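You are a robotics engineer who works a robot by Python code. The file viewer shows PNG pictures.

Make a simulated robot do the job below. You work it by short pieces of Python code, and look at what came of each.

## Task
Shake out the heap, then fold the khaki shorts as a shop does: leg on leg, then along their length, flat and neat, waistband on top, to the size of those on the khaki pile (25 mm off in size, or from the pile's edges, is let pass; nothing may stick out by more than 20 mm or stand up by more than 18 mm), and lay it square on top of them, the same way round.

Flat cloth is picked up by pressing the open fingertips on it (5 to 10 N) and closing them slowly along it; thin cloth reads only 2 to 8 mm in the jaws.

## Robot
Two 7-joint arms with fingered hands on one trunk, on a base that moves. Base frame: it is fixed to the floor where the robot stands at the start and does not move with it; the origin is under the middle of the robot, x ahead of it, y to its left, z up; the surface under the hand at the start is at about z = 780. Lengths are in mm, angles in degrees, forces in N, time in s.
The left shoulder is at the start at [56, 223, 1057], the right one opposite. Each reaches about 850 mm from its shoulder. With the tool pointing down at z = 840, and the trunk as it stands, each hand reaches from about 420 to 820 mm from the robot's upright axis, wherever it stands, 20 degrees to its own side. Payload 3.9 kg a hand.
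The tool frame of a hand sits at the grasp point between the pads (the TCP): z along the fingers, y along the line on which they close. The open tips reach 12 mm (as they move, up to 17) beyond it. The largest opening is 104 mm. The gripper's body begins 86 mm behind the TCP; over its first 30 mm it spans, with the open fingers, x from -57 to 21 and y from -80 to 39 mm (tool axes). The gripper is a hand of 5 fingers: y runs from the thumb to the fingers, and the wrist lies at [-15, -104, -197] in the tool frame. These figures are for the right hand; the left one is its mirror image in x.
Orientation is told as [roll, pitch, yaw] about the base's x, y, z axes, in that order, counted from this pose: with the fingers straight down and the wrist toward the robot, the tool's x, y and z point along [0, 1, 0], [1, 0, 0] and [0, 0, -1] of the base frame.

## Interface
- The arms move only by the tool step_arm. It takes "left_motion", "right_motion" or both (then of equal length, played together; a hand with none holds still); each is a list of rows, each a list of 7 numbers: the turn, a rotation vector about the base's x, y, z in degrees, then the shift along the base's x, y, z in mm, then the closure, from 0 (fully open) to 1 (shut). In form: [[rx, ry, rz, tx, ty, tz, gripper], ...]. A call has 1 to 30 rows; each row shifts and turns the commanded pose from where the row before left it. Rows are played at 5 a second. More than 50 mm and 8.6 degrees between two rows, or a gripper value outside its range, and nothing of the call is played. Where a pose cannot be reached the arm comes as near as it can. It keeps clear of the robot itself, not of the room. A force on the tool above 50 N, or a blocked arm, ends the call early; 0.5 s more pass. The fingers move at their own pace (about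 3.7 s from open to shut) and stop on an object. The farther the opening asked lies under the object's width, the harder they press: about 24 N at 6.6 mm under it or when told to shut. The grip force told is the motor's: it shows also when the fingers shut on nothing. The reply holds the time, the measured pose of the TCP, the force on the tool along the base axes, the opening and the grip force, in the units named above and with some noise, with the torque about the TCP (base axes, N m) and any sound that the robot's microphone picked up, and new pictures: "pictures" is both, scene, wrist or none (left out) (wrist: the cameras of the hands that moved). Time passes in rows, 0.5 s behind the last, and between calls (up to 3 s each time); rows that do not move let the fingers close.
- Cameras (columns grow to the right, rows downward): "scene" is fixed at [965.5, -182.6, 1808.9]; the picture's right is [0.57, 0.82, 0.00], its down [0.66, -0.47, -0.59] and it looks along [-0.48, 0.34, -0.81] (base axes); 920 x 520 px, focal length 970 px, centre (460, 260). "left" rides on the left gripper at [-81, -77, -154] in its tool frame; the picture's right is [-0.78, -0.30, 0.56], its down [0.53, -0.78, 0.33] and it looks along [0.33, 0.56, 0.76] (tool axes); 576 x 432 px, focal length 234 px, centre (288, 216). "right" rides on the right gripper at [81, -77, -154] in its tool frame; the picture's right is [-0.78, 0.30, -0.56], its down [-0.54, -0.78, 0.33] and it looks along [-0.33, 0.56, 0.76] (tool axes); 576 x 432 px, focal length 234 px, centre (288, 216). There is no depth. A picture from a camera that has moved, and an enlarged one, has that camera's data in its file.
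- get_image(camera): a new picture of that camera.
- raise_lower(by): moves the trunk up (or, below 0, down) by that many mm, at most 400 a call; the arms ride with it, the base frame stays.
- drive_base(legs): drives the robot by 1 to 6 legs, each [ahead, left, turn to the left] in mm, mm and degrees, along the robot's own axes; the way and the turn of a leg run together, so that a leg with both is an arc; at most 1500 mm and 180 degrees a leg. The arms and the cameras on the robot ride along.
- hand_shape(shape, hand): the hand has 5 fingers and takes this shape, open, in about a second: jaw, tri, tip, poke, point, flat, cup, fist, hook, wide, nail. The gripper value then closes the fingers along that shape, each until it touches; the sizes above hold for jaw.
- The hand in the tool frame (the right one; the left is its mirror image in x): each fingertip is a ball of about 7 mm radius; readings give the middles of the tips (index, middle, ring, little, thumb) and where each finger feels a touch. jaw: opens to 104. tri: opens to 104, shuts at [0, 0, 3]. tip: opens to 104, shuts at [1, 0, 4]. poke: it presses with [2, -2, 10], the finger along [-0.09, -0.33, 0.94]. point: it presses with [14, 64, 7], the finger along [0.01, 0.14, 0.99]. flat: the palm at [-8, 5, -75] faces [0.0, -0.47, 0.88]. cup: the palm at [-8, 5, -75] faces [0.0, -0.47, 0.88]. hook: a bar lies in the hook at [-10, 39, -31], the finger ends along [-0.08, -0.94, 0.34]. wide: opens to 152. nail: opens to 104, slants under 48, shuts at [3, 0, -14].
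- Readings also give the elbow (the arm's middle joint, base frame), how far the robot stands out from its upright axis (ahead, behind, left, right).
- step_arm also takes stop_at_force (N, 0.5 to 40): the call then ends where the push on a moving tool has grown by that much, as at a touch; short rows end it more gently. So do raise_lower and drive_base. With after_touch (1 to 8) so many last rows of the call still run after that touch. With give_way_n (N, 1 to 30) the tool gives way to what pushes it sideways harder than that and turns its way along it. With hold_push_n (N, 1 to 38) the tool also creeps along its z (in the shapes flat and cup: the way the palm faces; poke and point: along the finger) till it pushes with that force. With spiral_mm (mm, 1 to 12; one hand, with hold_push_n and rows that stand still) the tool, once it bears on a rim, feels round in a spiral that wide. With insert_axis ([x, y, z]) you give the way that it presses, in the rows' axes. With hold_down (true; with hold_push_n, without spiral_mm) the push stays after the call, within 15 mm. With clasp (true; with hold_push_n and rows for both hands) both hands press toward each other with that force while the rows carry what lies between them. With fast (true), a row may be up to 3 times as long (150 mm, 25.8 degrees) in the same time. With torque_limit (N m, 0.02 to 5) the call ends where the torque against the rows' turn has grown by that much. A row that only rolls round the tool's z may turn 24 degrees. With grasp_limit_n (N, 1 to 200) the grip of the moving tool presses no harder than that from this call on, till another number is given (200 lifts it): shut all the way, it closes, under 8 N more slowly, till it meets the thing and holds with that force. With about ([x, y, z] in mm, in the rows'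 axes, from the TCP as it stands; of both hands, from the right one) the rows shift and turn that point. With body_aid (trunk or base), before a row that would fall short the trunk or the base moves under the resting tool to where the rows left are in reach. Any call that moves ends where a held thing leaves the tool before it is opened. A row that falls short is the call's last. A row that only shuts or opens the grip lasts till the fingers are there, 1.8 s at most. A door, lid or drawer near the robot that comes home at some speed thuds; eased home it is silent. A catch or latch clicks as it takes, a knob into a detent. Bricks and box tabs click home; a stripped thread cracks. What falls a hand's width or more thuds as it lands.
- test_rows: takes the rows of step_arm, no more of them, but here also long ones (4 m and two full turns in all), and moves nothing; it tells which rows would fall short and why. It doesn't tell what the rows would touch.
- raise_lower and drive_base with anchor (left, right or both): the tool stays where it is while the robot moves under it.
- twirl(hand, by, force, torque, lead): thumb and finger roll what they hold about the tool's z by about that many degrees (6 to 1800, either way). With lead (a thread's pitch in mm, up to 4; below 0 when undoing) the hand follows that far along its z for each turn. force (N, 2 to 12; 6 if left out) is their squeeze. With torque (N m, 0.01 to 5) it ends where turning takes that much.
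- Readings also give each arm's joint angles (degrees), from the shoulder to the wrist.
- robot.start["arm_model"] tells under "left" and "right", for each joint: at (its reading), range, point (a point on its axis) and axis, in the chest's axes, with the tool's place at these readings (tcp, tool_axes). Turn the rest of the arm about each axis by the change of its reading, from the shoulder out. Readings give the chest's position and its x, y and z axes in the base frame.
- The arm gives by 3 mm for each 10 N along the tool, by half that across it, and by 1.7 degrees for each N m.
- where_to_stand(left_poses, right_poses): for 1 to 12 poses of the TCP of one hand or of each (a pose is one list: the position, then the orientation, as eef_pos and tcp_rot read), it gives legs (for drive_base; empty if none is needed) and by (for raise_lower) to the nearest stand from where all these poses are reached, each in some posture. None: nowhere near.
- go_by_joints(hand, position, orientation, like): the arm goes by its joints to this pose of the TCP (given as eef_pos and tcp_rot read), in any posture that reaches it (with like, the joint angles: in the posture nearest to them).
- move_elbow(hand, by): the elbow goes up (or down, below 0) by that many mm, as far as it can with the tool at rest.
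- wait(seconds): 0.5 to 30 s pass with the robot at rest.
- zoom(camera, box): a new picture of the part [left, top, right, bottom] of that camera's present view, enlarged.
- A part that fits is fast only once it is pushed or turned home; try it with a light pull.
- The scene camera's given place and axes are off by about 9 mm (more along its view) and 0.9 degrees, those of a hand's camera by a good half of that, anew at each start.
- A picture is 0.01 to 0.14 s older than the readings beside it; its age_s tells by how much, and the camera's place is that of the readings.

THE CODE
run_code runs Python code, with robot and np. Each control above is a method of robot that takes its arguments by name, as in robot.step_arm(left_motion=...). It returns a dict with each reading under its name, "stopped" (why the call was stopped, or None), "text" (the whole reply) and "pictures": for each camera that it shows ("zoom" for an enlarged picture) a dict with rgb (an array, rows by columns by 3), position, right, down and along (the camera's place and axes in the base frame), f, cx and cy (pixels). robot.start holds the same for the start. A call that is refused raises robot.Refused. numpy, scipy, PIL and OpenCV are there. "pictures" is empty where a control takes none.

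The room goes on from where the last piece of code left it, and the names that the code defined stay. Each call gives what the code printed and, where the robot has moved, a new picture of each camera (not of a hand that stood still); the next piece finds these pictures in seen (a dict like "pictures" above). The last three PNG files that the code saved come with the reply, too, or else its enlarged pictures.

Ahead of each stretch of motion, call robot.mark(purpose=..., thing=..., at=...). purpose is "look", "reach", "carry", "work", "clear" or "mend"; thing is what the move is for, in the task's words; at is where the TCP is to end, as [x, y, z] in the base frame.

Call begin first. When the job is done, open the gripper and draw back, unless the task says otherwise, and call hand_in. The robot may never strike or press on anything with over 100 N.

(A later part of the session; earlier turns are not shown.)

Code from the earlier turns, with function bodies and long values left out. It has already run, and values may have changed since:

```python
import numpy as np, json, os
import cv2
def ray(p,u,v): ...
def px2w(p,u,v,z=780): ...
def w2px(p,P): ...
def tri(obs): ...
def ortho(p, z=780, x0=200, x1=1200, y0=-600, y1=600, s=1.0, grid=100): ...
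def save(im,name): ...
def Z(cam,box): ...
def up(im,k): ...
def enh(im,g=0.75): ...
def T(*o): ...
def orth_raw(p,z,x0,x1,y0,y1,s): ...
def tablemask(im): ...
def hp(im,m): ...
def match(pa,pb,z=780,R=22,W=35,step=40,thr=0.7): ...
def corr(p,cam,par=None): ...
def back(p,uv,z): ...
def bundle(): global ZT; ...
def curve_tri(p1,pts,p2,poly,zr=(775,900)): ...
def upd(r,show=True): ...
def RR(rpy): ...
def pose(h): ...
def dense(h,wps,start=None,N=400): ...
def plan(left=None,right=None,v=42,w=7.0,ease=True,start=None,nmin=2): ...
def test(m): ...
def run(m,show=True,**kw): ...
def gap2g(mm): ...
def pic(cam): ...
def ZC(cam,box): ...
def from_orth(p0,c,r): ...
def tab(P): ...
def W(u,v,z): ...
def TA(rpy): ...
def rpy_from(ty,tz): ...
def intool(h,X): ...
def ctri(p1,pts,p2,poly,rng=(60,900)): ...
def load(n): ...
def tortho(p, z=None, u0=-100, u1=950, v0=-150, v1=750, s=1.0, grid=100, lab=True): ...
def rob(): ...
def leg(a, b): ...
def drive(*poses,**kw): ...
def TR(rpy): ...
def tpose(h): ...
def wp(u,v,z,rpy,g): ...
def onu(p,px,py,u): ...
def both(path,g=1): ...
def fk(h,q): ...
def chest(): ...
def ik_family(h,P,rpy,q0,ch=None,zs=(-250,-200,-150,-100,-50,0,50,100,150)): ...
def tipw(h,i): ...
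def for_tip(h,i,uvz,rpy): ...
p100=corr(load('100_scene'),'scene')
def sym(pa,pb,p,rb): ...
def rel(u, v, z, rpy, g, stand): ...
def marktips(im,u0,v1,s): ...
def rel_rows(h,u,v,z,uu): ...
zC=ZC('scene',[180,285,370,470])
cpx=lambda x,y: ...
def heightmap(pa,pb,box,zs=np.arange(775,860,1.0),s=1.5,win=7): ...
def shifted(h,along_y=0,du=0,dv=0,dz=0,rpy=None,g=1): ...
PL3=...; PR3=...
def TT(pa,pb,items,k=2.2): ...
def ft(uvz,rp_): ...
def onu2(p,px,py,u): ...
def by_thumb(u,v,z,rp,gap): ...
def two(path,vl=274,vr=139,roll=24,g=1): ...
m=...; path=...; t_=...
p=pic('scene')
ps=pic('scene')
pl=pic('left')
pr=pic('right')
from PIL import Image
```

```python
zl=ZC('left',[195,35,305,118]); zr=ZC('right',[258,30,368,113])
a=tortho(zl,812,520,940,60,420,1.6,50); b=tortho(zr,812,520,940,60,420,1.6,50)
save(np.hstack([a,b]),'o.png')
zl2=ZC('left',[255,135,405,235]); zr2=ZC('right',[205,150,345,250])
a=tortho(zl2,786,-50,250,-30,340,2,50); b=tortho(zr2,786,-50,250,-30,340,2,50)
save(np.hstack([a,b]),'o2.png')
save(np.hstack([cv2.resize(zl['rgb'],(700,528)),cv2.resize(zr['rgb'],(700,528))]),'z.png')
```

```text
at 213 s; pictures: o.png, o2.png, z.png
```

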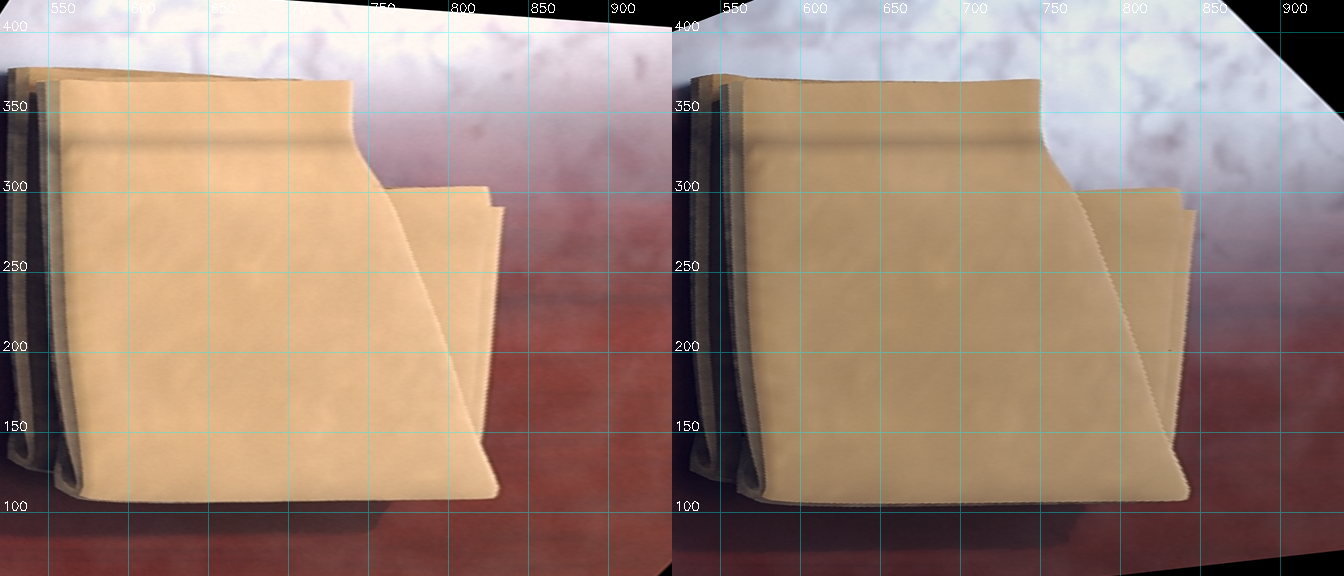

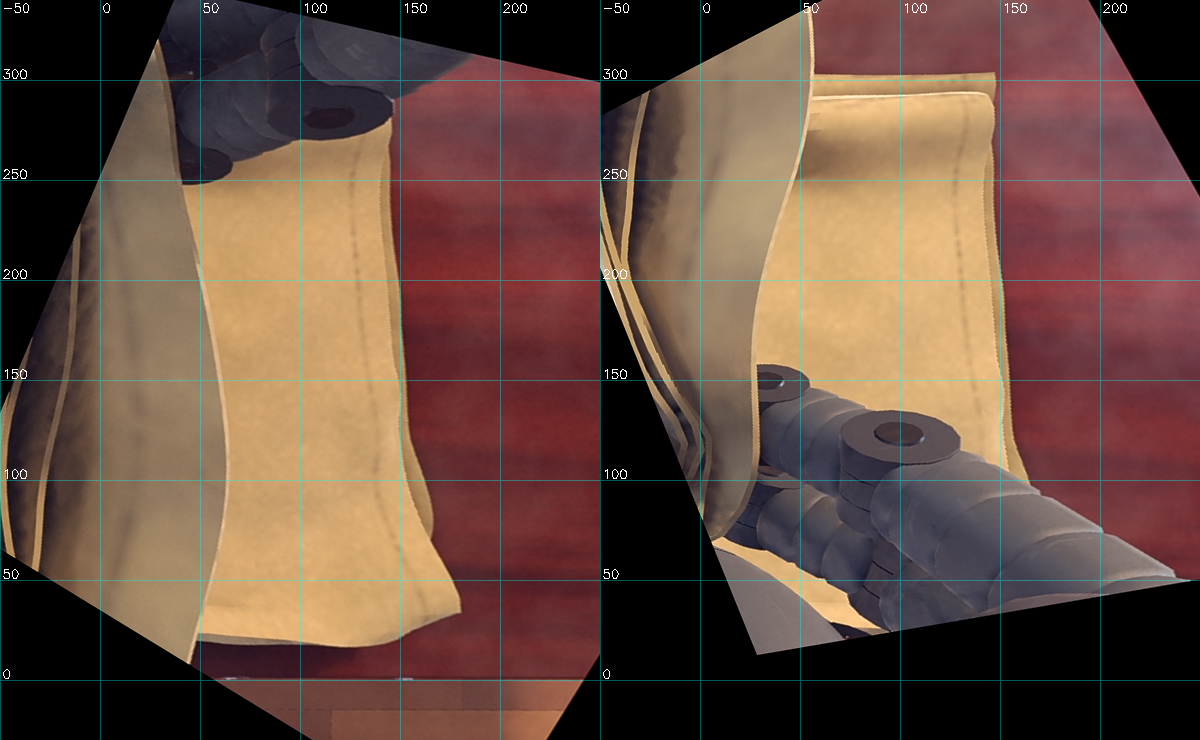

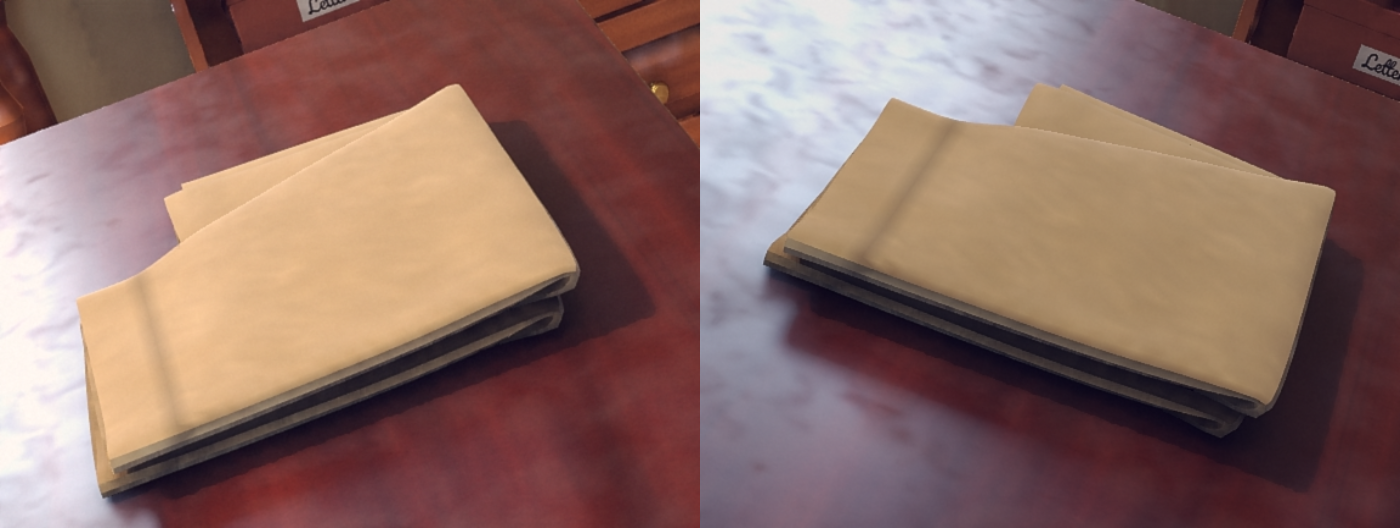

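```python
m=plan(left=[wp(-135,276,1039,[-26,0,0],1)],right=[wp(-136,141,1052,[21,0,0],1)],v=8,nmin=3)
print(test(m))
robot.mark(purpose='work',thing='khaki shorts: square the legs for the fold along their length',at=W(-136,141,1052).tolist())
r=run(m)
ps=pic('scene'); 
zl2=ZC('left',[255,135,405,235]); zr2=ZC('right',[205,150,345,250])
a=tortho(zl2,786,-50,250,-30,340,1.5,50); b=tortho(zr2,786,-50,250,-30,340,1.5,50); c=tortho(ps,786,-50,250,-30,340,1.5,50)
save(np.hstack([a,b,c]),'o2.png')
```

```text
{'every row is in reach': ''}
t 213.9 stopped: None
  left [203.7, -22.0, 1038.7] [-26.0, 0.4, 16.6] F [0.3, -0.6, -0.7] gap 2.4 grip 23.9
  right [241.3, -151.5, 1052.1] [21.0, -0.1, 16.5] F [0.6, -0.1, -1.6] gap 0.0 grip 24.5
   left joints allow a turn about the tool's z of : [230.0, -140.0]
   right joints allow a turn about the tool's z of : [130.0, -230.0]
at 214 s; pictures: scene, right, left, o2.png
```

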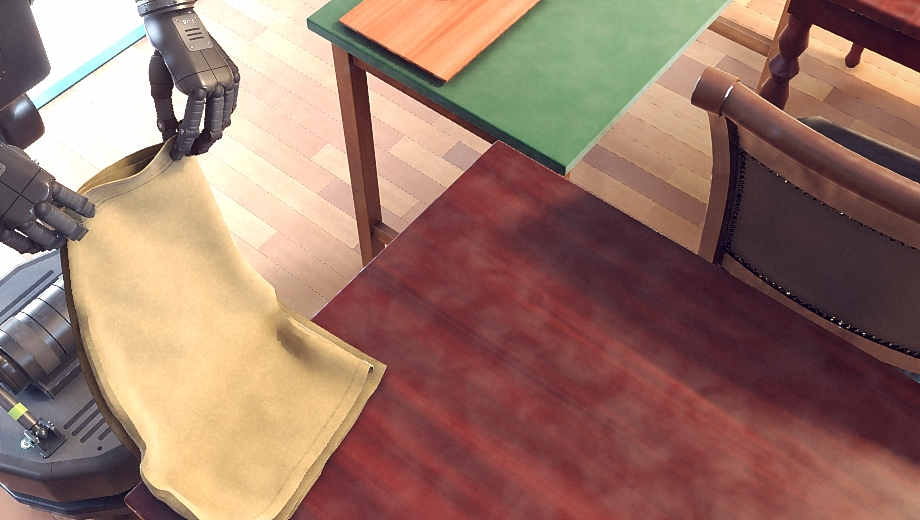

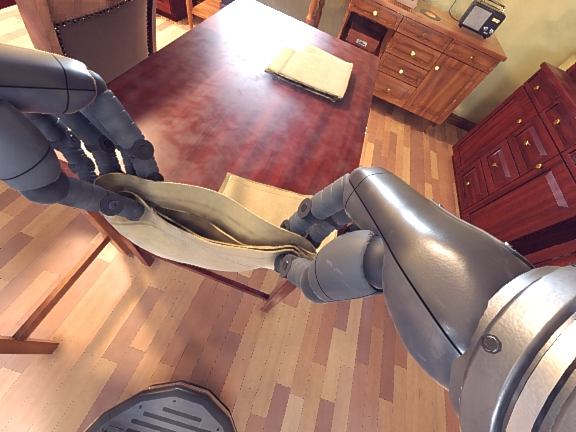

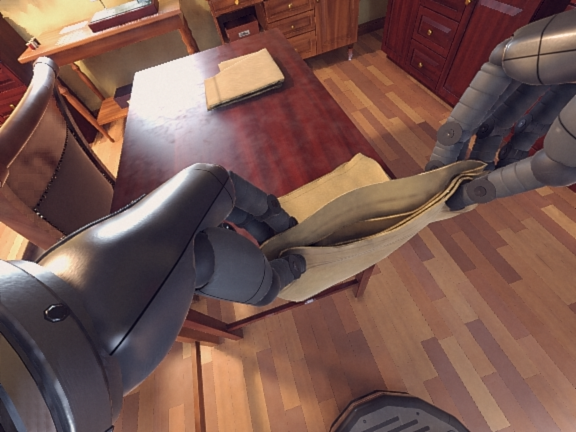

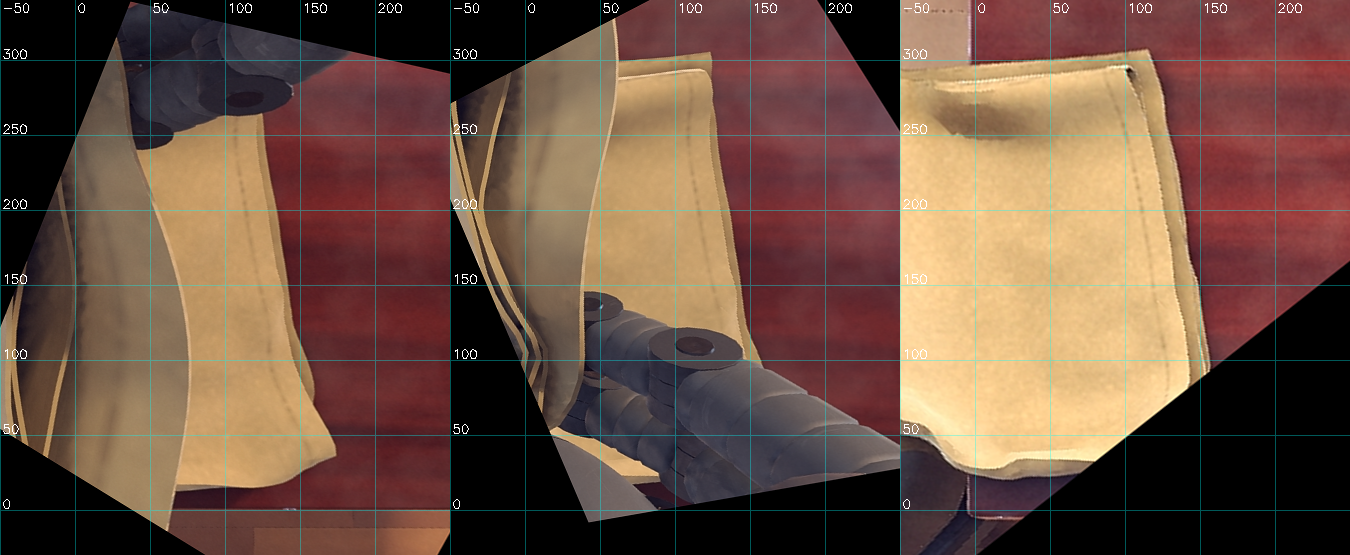

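```python
import os,glob
print(sorted([(f,os.path.getmtime(f)) for f in glob.glob('*')],key=lambda x:x[1])[-40:])
c=[(k,v['rgb'].shape,tab(v['position']).round().tolist()) for k,v in list(globals().items()) if isinstance(v,dict) and 'rgb' in v and 'position' in v]
print(c)
```

```text
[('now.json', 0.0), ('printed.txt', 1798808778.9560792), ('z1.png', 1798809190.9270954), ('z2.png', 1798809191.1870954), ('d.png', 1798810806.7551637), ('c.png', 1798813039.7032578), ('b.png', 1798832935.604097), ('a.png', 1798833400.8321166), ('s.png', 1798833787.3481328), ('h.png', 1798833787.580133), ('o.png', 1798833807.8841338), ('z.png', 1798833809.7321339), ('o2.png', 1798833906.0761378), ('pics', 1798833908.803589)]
[('p', (520, 920, 3), [551.0, -97.0, 1817.0]), ('za', (520, 920, 3), [550.0, -94.0, 1809.0]), ('zb', (432, 576, 3), [38.0, 312.0, 1188.0]), ('zc', (432, 576, 3), [73.0, 497.0, 1234.0]), ('zr', (432, 576, 3), [-214.0, 150.0, 1208.0]), ('zl', (432, 576, 3), [-216.0, 263.0, 1205.0]), ('zs', (520, 920, 3), [550.0, -94.0, 1809.0]), ('cs', (520, 920, 3), [551.0, -97.0, 1817.0]), ('cr', (432, 576, 3), [39.0, 311.0, 1188.0]), ('cl', (432, 576, 3), [74.0, 497.0, 1231.0]), ('L1', (432, 576, 3), [277.0, 339.0, 1053.0]), ('zw', (432, 576, 3), [275.0, 341.0, 1050.0]), ('zp1', (432, 576, 3), [277.0, 339.0, 1053.0]), ('cp1', (432, 576, 3), [275.0, 341.0, 1050.0]), ('cl0', (432, 576, 3), [71.0, 499.0, 1231.0]), ('cr0', (432, 576, 3), [36.0, 312.0, 1188.0]), ('zs2', (520, 920, 3), [551.0, -97.0, 1817.0]), ('zl2', (432, 576, 3), [-214.0, 272.0, 1210.0]), ('zr2', (432, 576, 3), [-215.0, 161.0, 1224.0]), ('zl3', (432, 576, 3), [126.0, 348.0, 1473.0]), ('Rpile', (432, 576, 3), [235.0, 53.0, 1345.0]), ('zpR', (432, 576, 3), [235.0, 53.0, 1345.0]), ('pl', (432, 576, 3), [-216.0, 263.0, 1205.0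]), ('pr', (432, 576, 3), [-214.0, 150.0, 1208.0]), ('sc', (520, 920, 3), [551.0, -97.0, 1817.0]), ('zq', (520, 920, 3), [551.0, -97.0, 1817.0]), ('pr_', (432, 576, 3), [-151.0, 207.0, 911.0]), ('zw1', (432, 576, 3), [-120.0, 417.0, 1180.0]), ('zw2', (432, 576, 3), [-180.0, 191.0, 1067.0]), ('PL', (432, 576, 3), [132.0, -15.0, 1180.0]), ('PR', (432, 576, 3), [372.0, -11.0, 1183.0]), ('zh', (432, 576, 3), [372.0, -11.0, 1183.0]), ('zh2', (432, 576, 3), [372.0, -11.0, 1183.0]), ('Rold', (432, 576, 3), [372.0, -11.0, 1183.0]), ('Rraw0', (432, 576, 3), [371.0, -9.0, 1183.0]), ('zh3', (432, 576, 3), [517.0, -110.0, 942.0]), ('zh4', (432, 576, 3), [509.0, -133.0, 940.0]), ('p100', (520, 920, 3), [551.0, -97.0, 1817.0]), ('PL2', (432, 576, 3), [131.0, 425.0, 1037.0]), ('PR2', (432, 576, 3), [257.0, 462.0, 1038.0]), ('old', (520, 920, 3), [551.0, -97.0, 1817.0]), ('PL3', (432, 576, 3), [119.0, 3.0, 1136.0]), ('PR3', (432, 576, 3), [291.0, -9.0, 1139.0]), ('zA', (432, 576, 3), [119.0, 3.0, 1136.0]), ('zB', (432, 576, 3), [291.0, -9.0, 1139.0]), ('zC', (520, 920, 3), [551.0, -97.0, 1817.0]), ('zL', (432, 576, 3), [-230.0, 264.0, 774.0]), ('zR', (432, 576, 3), [-233.0, 151.0, 775.0]), ('PLn', (432, 576, 3), [-234.0, 277.0, 1053.0]), ('PRn', (432, 576, 3), [-230.0, 131.0, 1055.0]), ('zB2', (432, 576, 3), [483.0, -174.0, 941.0]), ('zB3', (432, 576, 3), [407.0, -155.0, 1031.0]), ('ps', (520, 920, 3), [551.0, -97.0, 1817.0])]
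at 214 s; pictures: none, as the robot has not moved
```

```python
ims=[tortho(x,788,-120,520,-30,400,1.1,50) for x in (PL3,PR3,zC,p100)]
save(np.vstack([np.hstack(ims[:2]),np.hstack(ims[2:])]),'o.png')
z=ZC('scene',[20,100,420,520]); save(z['rgb'],'z.png')
```

```text
at 215 s; pictures: o.png, z.png
```

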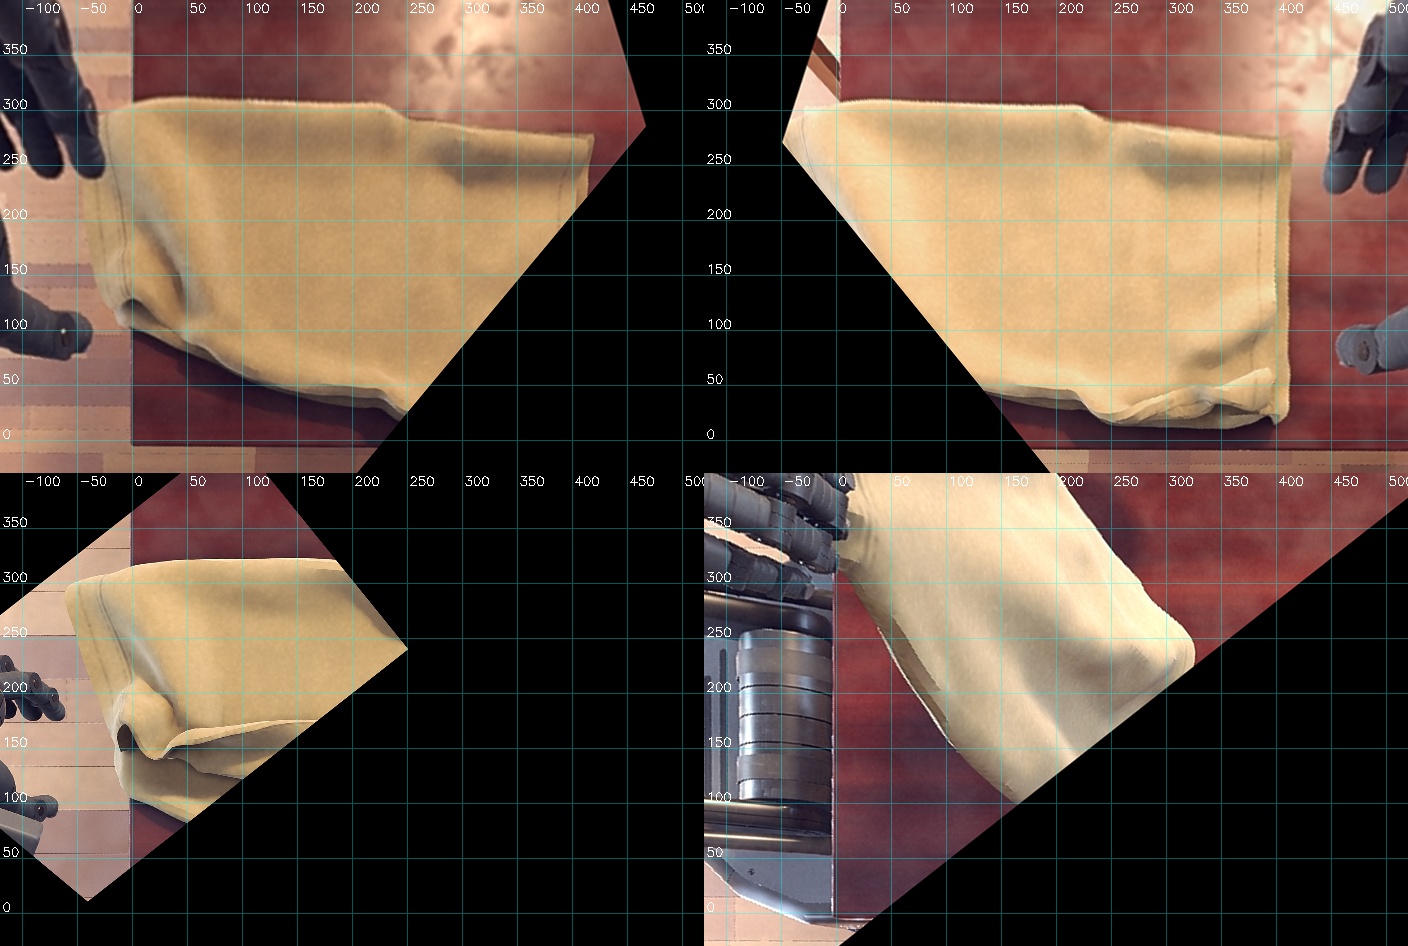

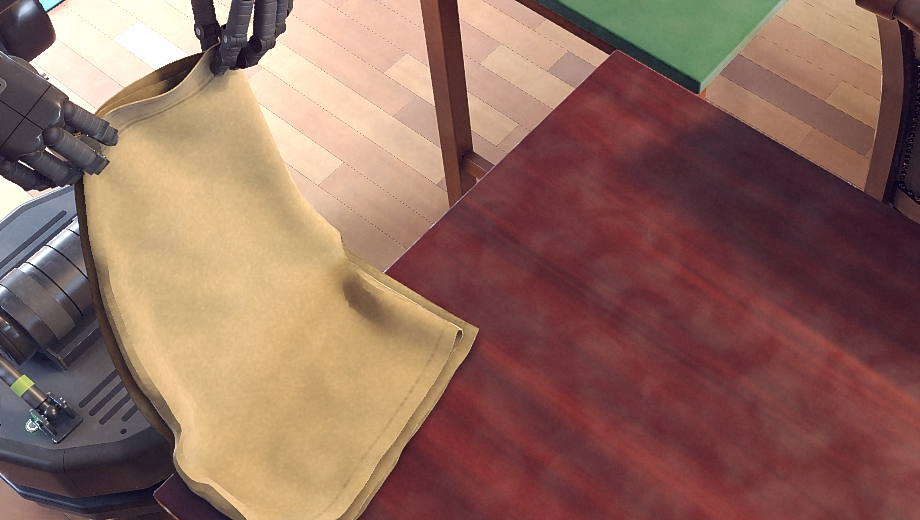

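```python
m=plan(left=[wp(-135,312,1045,[-25,0,0],1)],right=[wp(-136,177,1051,[23,0,0],1)],v=12,nmin=4)
print(test(m))
robot.mark(purpose='mend',thing='khaki shorts: turn the legs back square',at=W(-136,177,1051).tolist())
r=run(m)
ps=pic('scene'); pl=pic('left'); pr=pic('right')
a=tortho(pl,786,-50,250,-30,360,1.5,50); b=tortho(pr,786,-50,250,-30,360,1.5,50); c=tortho(ps,786,-50,250,-30,360,1.5,50)
save(np.hstack([a,b,c]),'o2.png')
```

```text
{'every row is in reach': ''}
t 216.4 stopped: None
  left [193.8, 12.3, 1044.3] [-25.0, -0.1, 16.6] F [0.4, -0.7, -0.9] gap 2.4 grip 23.5
  right [230.8, -117.9, 1050.4] [23.0, 0.0, 16.4] F [0.5, -0.4, -1.3] gap 0.0 grip 23.6
   left joints allow a turn about the tool's z of : [220.0, -140.0]
   right joints allow a turn about the tool's z of : [130.0, -230.0]
at 216 s; pictures: scene, right, left, o2.png
```

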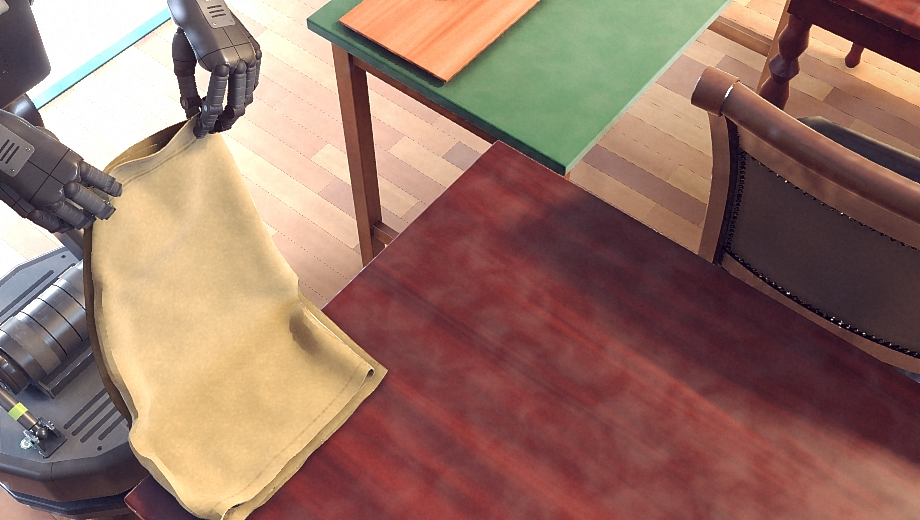

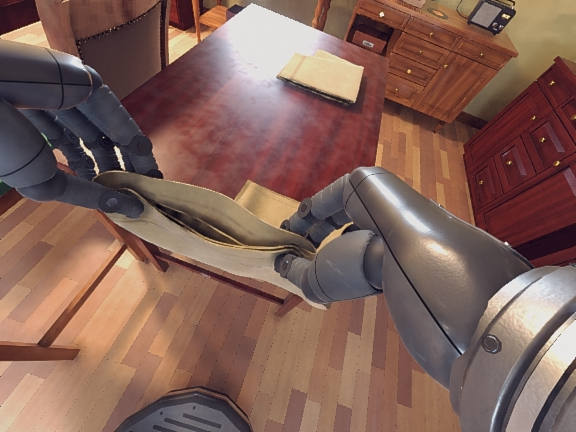

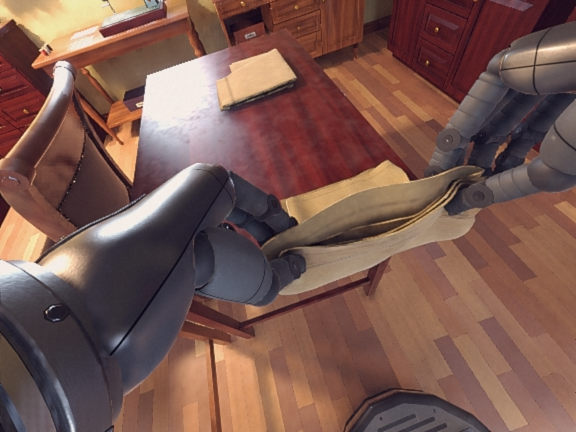

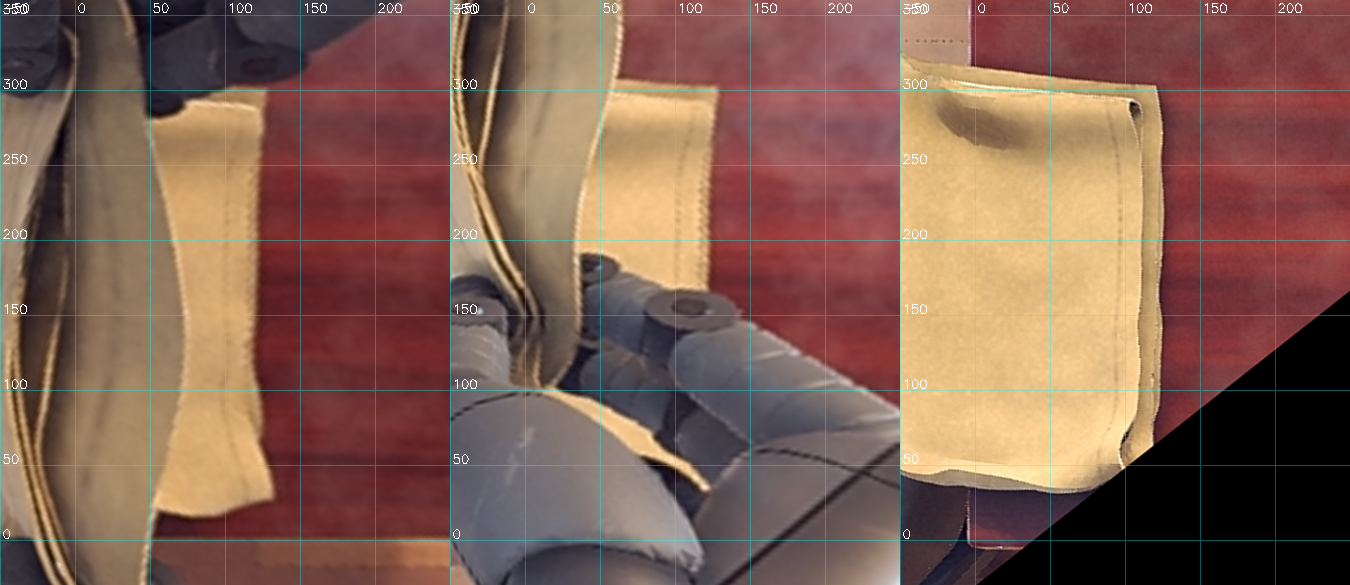

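```python
def path2(pend):
    return [(-95,1005,0),(-45,965,0),(20,938,0),(80,905,pend*0.3),(122,860,pend*0.65),(140,828,pend*0.9),(146,815,pend)]
for pend in (25,18,10,0):
    m=plan(**two(path2(pend),vl=305,vr=170),v=24)
    print(pend,len(m['left_motion']),test(m))
```

```text
25 17 {'left hand would fall short': 'row 16, 17 (row 16: the arm is stretched; short by 16.0 mm and 3.0 degrees; the last pose is in reach with the trunk moved by -100.0 mm; with body_aid the robot looks for a place from which the rows are in reach)', 'right hand would fall short': 'row 16, 17 (row 16: the arm is stretched; short by 13.0 mm and 2.0 degrees; the last pose is in reach with the trunk moved by -100.0 mm; with body_aid the robot looks for a place from which the rows are in reach)'}
18 17 {'left hand would fall short': 'row 17 (row 17: the arm is stretched; short by 6.0 mm and 1.0 degrees; the last pose is in reach with the trunk moved by -150.0 mm; with body_aid the robot looks for a place from which the rows are in reach)'}
10 17 {'every row is in reach': ''}
0 17 {'every row is in reach': ''}
at 216 s; pictures: scene
```

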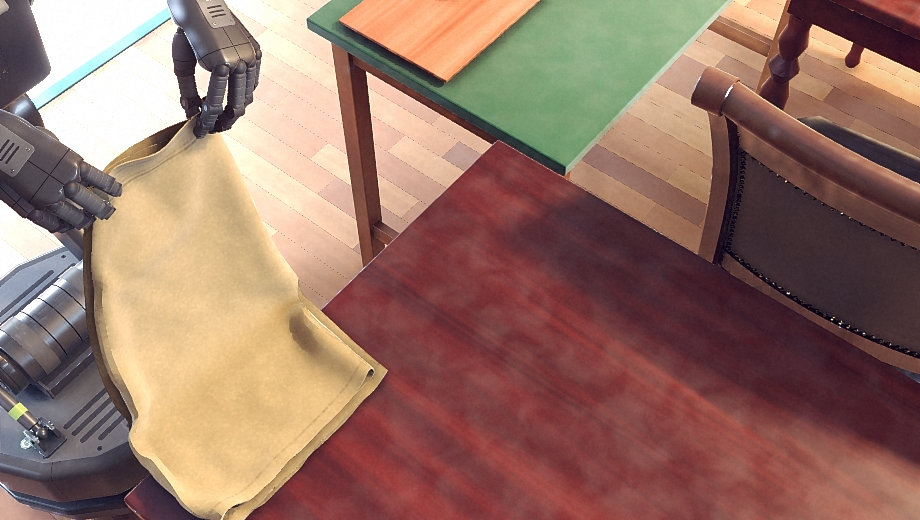

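```python
P2=[(-95,1005,0),(-45,965,0),(20,938,0),(80,905,3),(120,860,7),(138,822,10)]
m=plan(**two(P2,vl=305,vr=170),v=20)
print(len(m['left_motion']),test(m))
robot.mark(purpose='work',thing='khaki shorts: fold along their length, waistband on top',at=W(138,170,822).tolist())
r=run(m)
ps=pic('scene'); pl=pic('left'); pr=pic('right')
a=tortho(pl,790,-100,250,-30,380,1.3,50); b=tortho(pr,790,-100,250,-30,380,1.3,50); c=tortho(ps,790,-100,250,-30,380,1.3,50)
save(np.hstack([a,b,c]),'o2.png')
```

```text
20 {'every row is in reach': ''}
t 221.1 stopped: None
  left [457.2, 82.8, 822.3] [-24.2, 10.0, 16.4] F [-0.2, -1.1, -0.8] gap 2.2 grip 24.6
  right [496.1, -46.7, 821.6] [24.0, 10.1, 16.7] F [0.3, -0.4, -0.6] gap 0.0 grip 23.6
   left joints allow a turn about the tool's z of : [30.0, -40.0]
   right joints allow a turn about the tool's z of : [40.0, -40.0]
at 221 s; pictures: scene, right, left, o2.png
```

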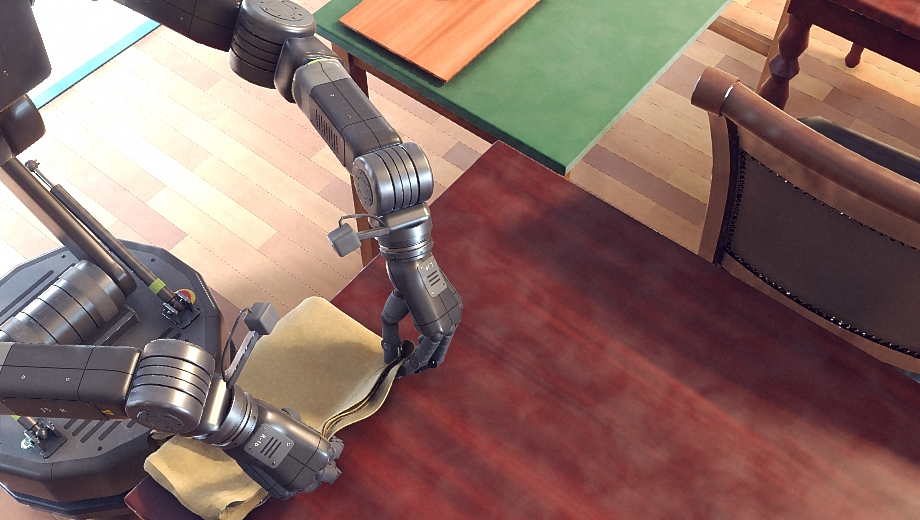

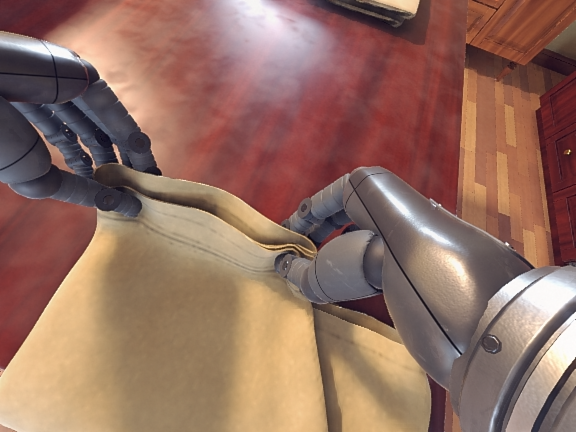

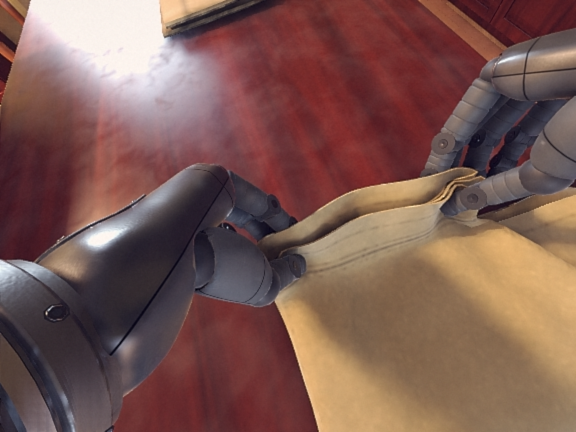

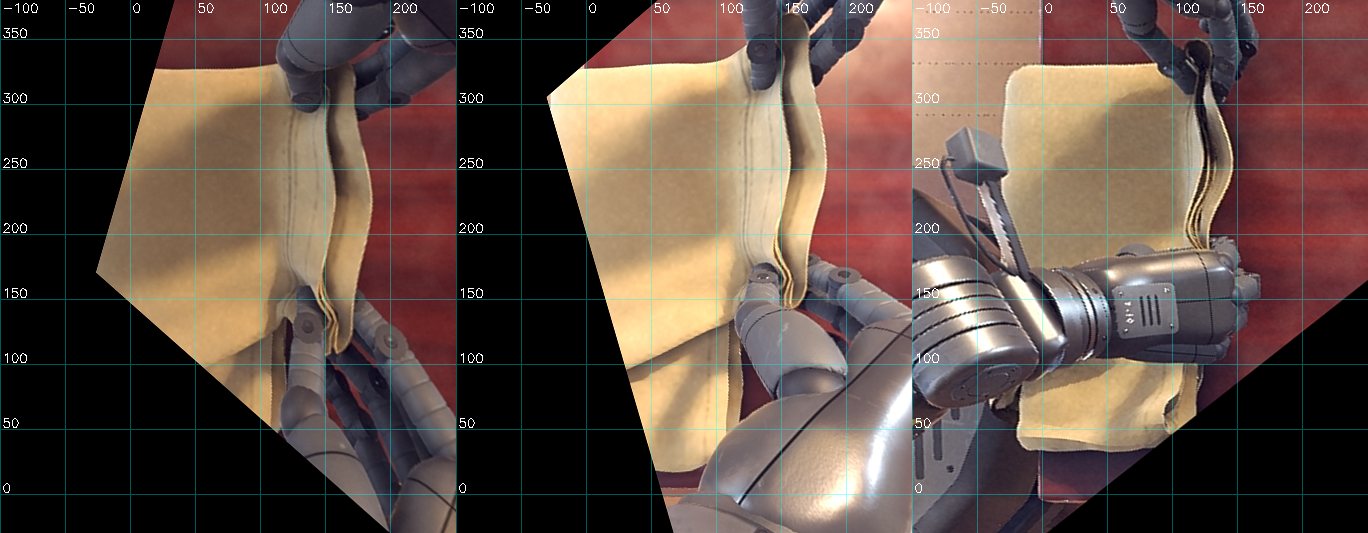

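```python
z=ZC('scene',[110,270,470,520]); save(z['rgb'],'z.png')
z2=ZC('scene',[120,400,300,520]); save(z2['rgb'],'z2.png')
z3=ZC('right',[230,200,470,432]); save(z3['rgb'],'z3.png')
```

```text
at 221 s; pictures: z.png, z2.png, z3.png
```

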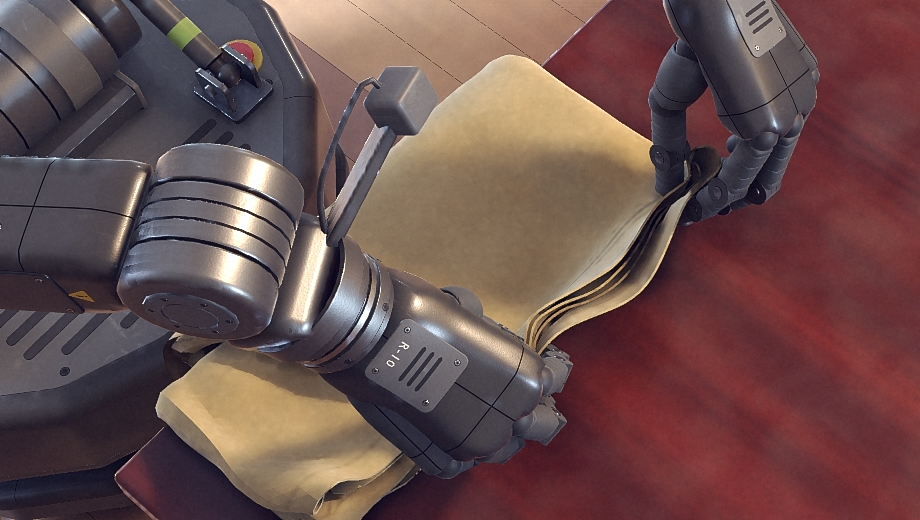

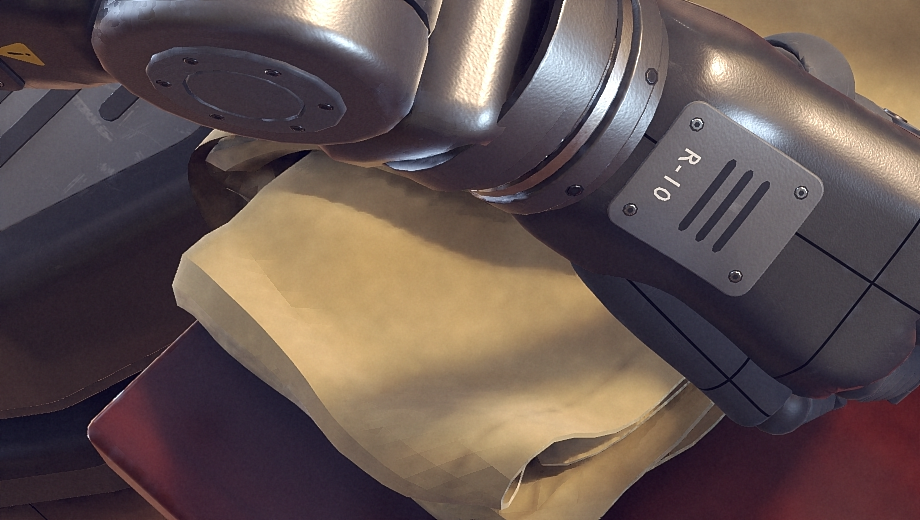

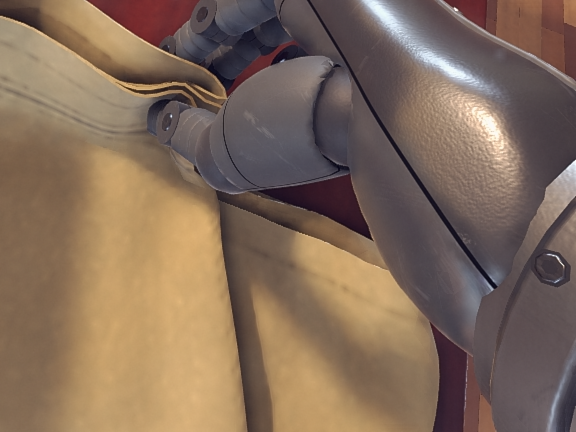

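```python
zl=ZC('left',[250,150,500,340]); zr=ZC('right',[80,150,330,340])
save(np.hstack([up(zl['rgb'],1.25),up(zr['rgb'],1.25)]),'z.png')
H,Q=heightmap(pl,pr,(-20,200,120,340))
for v in (300,260,220,180):
    i=int((340-v)*1.5); print(v,[(u,int(H[i,int((u+20)*1.5)]),round(float(Q[i,int((u+20)*1.5)]),1)) for u in range(10,180,12)])
```

```text
300 [(10, 775, 0.0), (22, 776, 0.1), (34, 784, 0.4), (46, 804, 0.8), (58, 805, 0.9), (70, 804, 0.8), (82, 805, 0.9), (94, 802, 0.9), (106, 801, 0.9), (118, 843, 0.5), (130, 820, 0.7), (142, 832, 0.8), (154, 839, 0.9), (166, 775, 0.6), (178, 855, 0.5)]
260 [(10, 789, 0.1), (22, 796, 0.3), (34, 797, 0.8), (46, 797, 0.8), (58, 795, 0.6), (70, 795, 0.6), (82, 795, 0.8), (94, 795, 0.8), (106, 797, 0.8), (118, 803, 1.0), (130, 829, 1.0), (142, 828, 1.0), (154, 828, 0.9), (166, 832, 1.0), (178, 827, 0.8)]
220 [(10, 783, 0.1), (22, 797, 0.7), (34, 797, 0.7), (46, 796, 0.8), (58, 796, 0.7), (70, 796, 0.8), (82, 797, 0.8), (94, 795, 0.7), (106, 795, 0.7), (118, 802, 0.9), (130, 838, 0.8), (142, 836, 0.9), (154, 839, 1.0), (166, 838, 1.0), (178, 832, 0.7)]
180 [(10, 788, 0.0), (22, 809, 0.1), (34, 797, 0.8), (46, 797, 0.6), (58, 796, 0.7), (70, 798, 0.8), (82, 798, 0.9), (94, 798, 0.9), (106, 797, 0.9), (118, 806, 0.6), (130, 834, 0.4), (142, 836, 0.7), (154, 842, 0.7), (166, 839, 0.5), (178, 859, 0.4)]
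at 221 s; pictures: z.png
```

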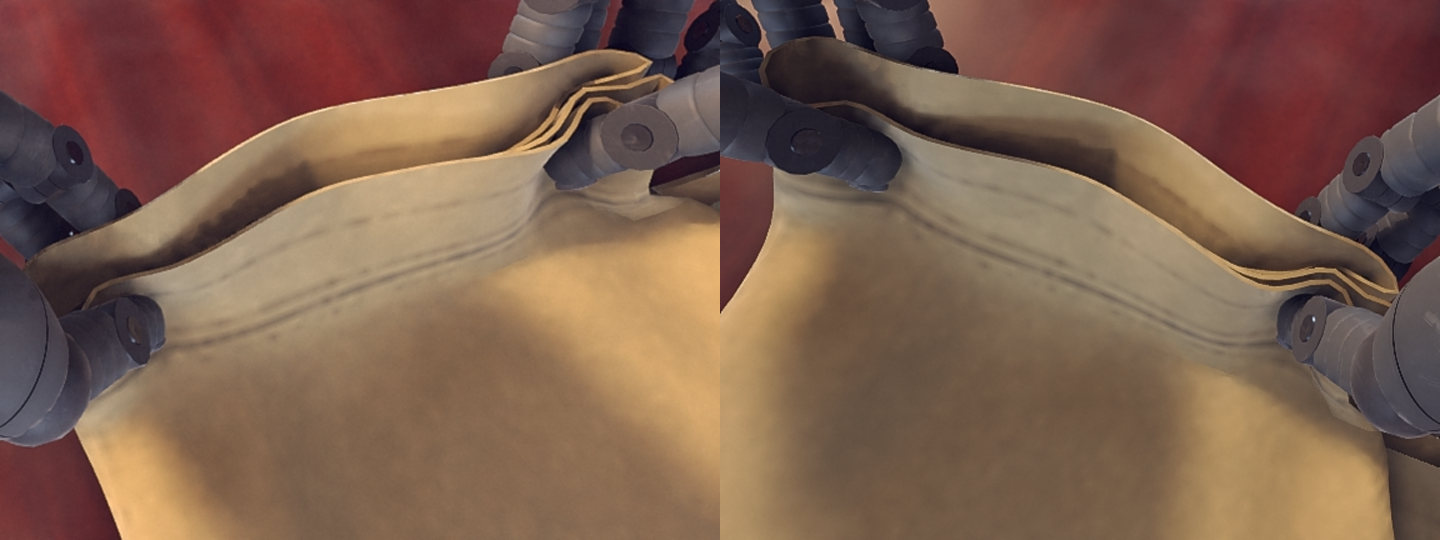

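```python
def rl(h,v,roll):
    return [wp(153,v,816,[roll,8,0],1)]
m1=plan(left=rl('left',305,-24),right=rl('right',170,24),v=8,nmin=3)
print(test(m1))
for h in('left','right'): print(h,[tab(tipw(h,i)).round().tolist() for i in range(5)])
robot.mark(purpose='work',thing='khaki shorts: lay the waistband down',at=W(153,170,816).tolist())
if 'every row is in reach' in test(m1):
    r=run(m1)
    for h in('left','right'): print(h,[tab(tipw(h,i)).round().tolist() for i in range(5)])
    def ro(v,roll,v2,roll2):
        return [by_thumb(147,v,815,[roll,3,0],20),by_thumb(154,v,815,[roll,-4,0],40),by_thumb(180,v,818,[roll,-14,0],44),by_thumb(185,v,850,[roll,-18,0],44),wp(150,(v+v2)/2,920,[(roll+roll2)/2,-15,0],gap2g(44)),wp(70,v2,965,[roll2,-12,0],gap2g(44))]
    m=plan(left=ro(304,-24,300,-16),right=ro(171,24,100,16),v=14)
    print(len(m['left_motion']),test(m)); print(np.round(m['right_motion'],2))
```

```text
{'every row is in reach': ''}
left [[148.0, 294.0, 820.0], [144.0, 312.0, 813.0], [139.0, 330.0, 811.0], [141.0, 349.0, 815.0], [131.0, 302.0, 822.0]]
right [[146.0, 180.0, 821.0], [144.0, 161.0, 812.0], [138.0, 144.0, 810.0], [139.0, 126.0, 815.0], [131.0, 172.0, 822.0]]
t 222.4 stopped: None
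  left [472.6, 86.8, 816.7] [-24.1, 8.3, 16.4] F [-0.5, -0.9, -0.7] gap 2.2 grip 24.1
  right [510.0, -42.4, 816.9] [24.1, 8.2, 16.3] F [0.1, -0.4, -0.6] gap 0.0 grip 23.7
   left joints allow a turn about the tool's z of : [20.0, -30.0]
   right joints allow a turn about the tool's z of : [30.0, -30.0]
left [[164.0, 293.0, 815.0], [160.0, 312.0, 808.0], [155.0, 330.0, 806.0], [157.0, 348.0, 810.0], [147.0, 301.0, 816.0]]
right [[160.0, 180.0, 816.0], [159.0, 162.0, 807.0], [153.0, 144.0, 805.0], [154.0, 126.0, 811.0], [146.0, 172.0, 817.0]]
22 {'every row is in reach': ''}
[[ 0.73 -2.68  0.09  5.89  1.78 -0.46  0.9 ]
 [ 1.37 -4.82  0.08 11.05  3.29  0.51  0.74]
 [ 1.55 -5.25  0.   13.03  3.84  2.87  0.61]
 [ 1.38 -4.67 -0.   15.14  4.48  3.37  0.59]
 [ 1.22 -4.14  0.    8.05  2.38  5.33  0.58]
 [ 0.45 -1.53 -0.    2.35  0.69 12.87  0.58]
 [ 0.45 -1.53  0.    1.18  0.35 15.65  0.58]
 [-0.29 -0.34 -0.11 -0.78 -0.9  11.27  0.58]
 [-0.67  0.26 -0.17 -4.18 -4.42  9.97  0.58]
 [-0.67  0.26 -0.17 -6.87 -7.21  9.24  0.58]
 [-0.67  0.26 -0.17 -8.7  -9.03  8.61  0.58]
 [-0.67  0.26 -0.17 -9.67 -9.89  8.1   0.58]
 [-0.67  0.26 -0.17 -9.77 -9.79  7.7   0.58]
 [-0.67  0.26 -0.17 -9.01 -8.72  7.41  0.58]
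 [-0.64  0.25 -0.13 -8.33 -7.71  7.19  0.58]
 [-0.64  0.25 -0.13 -8.63 -7.75  6.94  0.58]
 [-0.64  0.25 -0.13 -8.93 -7.81  6.66  0.58]
 [-0.64  0.25 -0.13 -9.21 -7.86  6.36  0.58]
 [-0.64  0.25 -0.13 -9.49 -7.91  6.03  0.58]
 [-0.64  0.25 -0.13 -9.76 -7.96  5.68  0.58]
 [-0.54  0.21 -0.11 -8.5  -6.81  4.53  0.58]
 [-0.29  0.11 -0.06 -4.57 -3.62  2.28  0.58]]
at 222 s; pictures: scene, right, left
```

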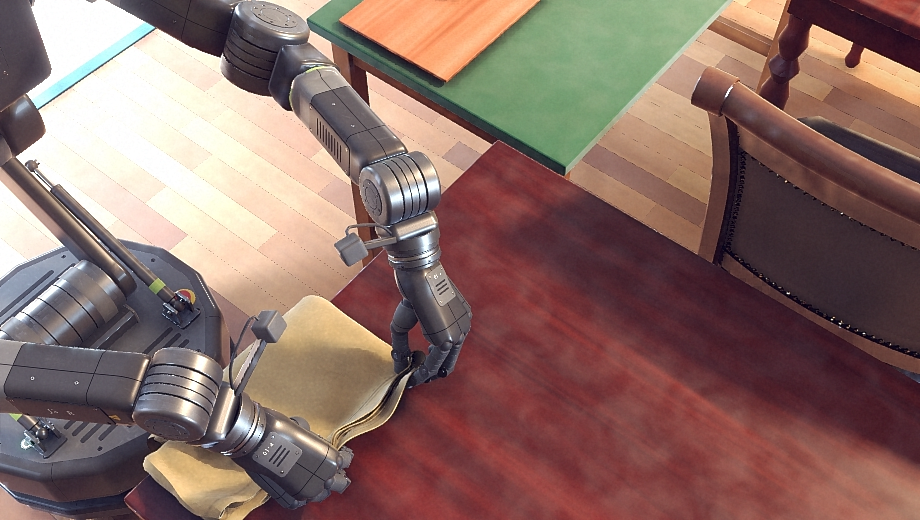

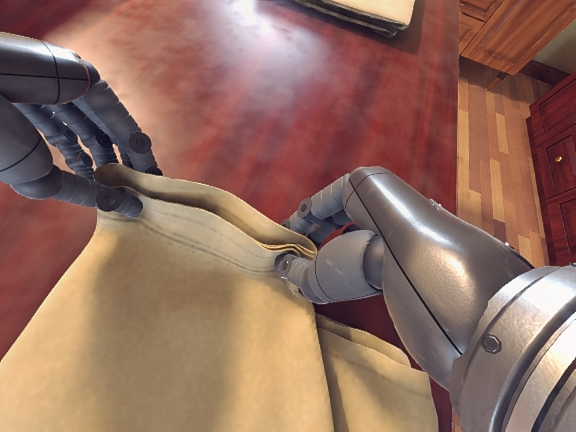

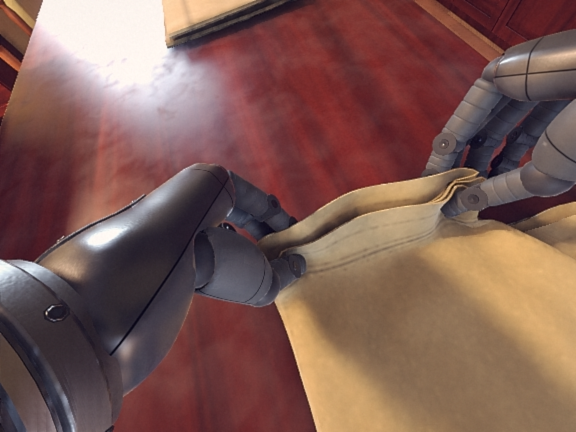

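```python
def cat(*ms): return {k:sum([m[k] for m in ms],[]) for k in ms[0]}
def ra(v,roll): return [by_thumb(148,v,816,[roll,2,0],21),by_thumb(152,v,816,[roll,-4,0],42)]
def rb(v,roll,v2,roll2):
    return [by_thumb(180,v,818,[roll,-14,0],44),by_thumb(185,v,850,[roll,-18,0],44),wp(150,(v+v2)/2,920,[(roll+roll2)/2,-15,0],gap2g(44)),wp(70,v2,965,[roll2,-12,0],gap2g(44))]
LA,RA=ra(302,-24),ra(172,24)
m1=plan(left=LA,right=RA,v=14,nmin=9,ease=False)
```

```text
at 222 s; pictures: none, as the robot has not moved
```

```python
m2=plan(left=rb(302,-24,300,-16),right=rb(172,24,100,16),v=22,start={'left':LA[-1],'right':RA[-1]})
m=cat(m1,m2); print(len(m['left_motion']),test(m))
robot.mark(purpose='clear',thing='khaki shorts: let the waistband go',at=W(70,100,965).tolist())
r=run(m)
ps=pic('scene'); pl=pic('left'); pr=pic('right')
a=tortho(pl,794,-100,250,-30,380,1.3,50); b=tortho(pr,794,-100,250,-30,380,1.3,50); c=tortho(ps,794,-100,250,-30,380,1.3,50)
save(np.hstack([a,b,c]),'o2.png')
```

```text
22 {'every row is in reach': ''}
t 228.0 stopped: None
  left [392.8, 59.0, 964.0] [-15.7, -12.2, 16.2] F [0.2, 0.0, 0.0] gap 42.4 grip 0.1
  right [449.7, -132.9, 964.9] [16.0, -12.3, 16.4] F [-0.1, -0.4, -0.2] gap 42.8 grip 0.1
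   left joints allow a turn about the tool's z of : [110.0, -120.0]
   right joints allow a turn about the tool's z of : [120.0, -120.0]
at 228 s; pictures: scene, right, left, o2.png
```

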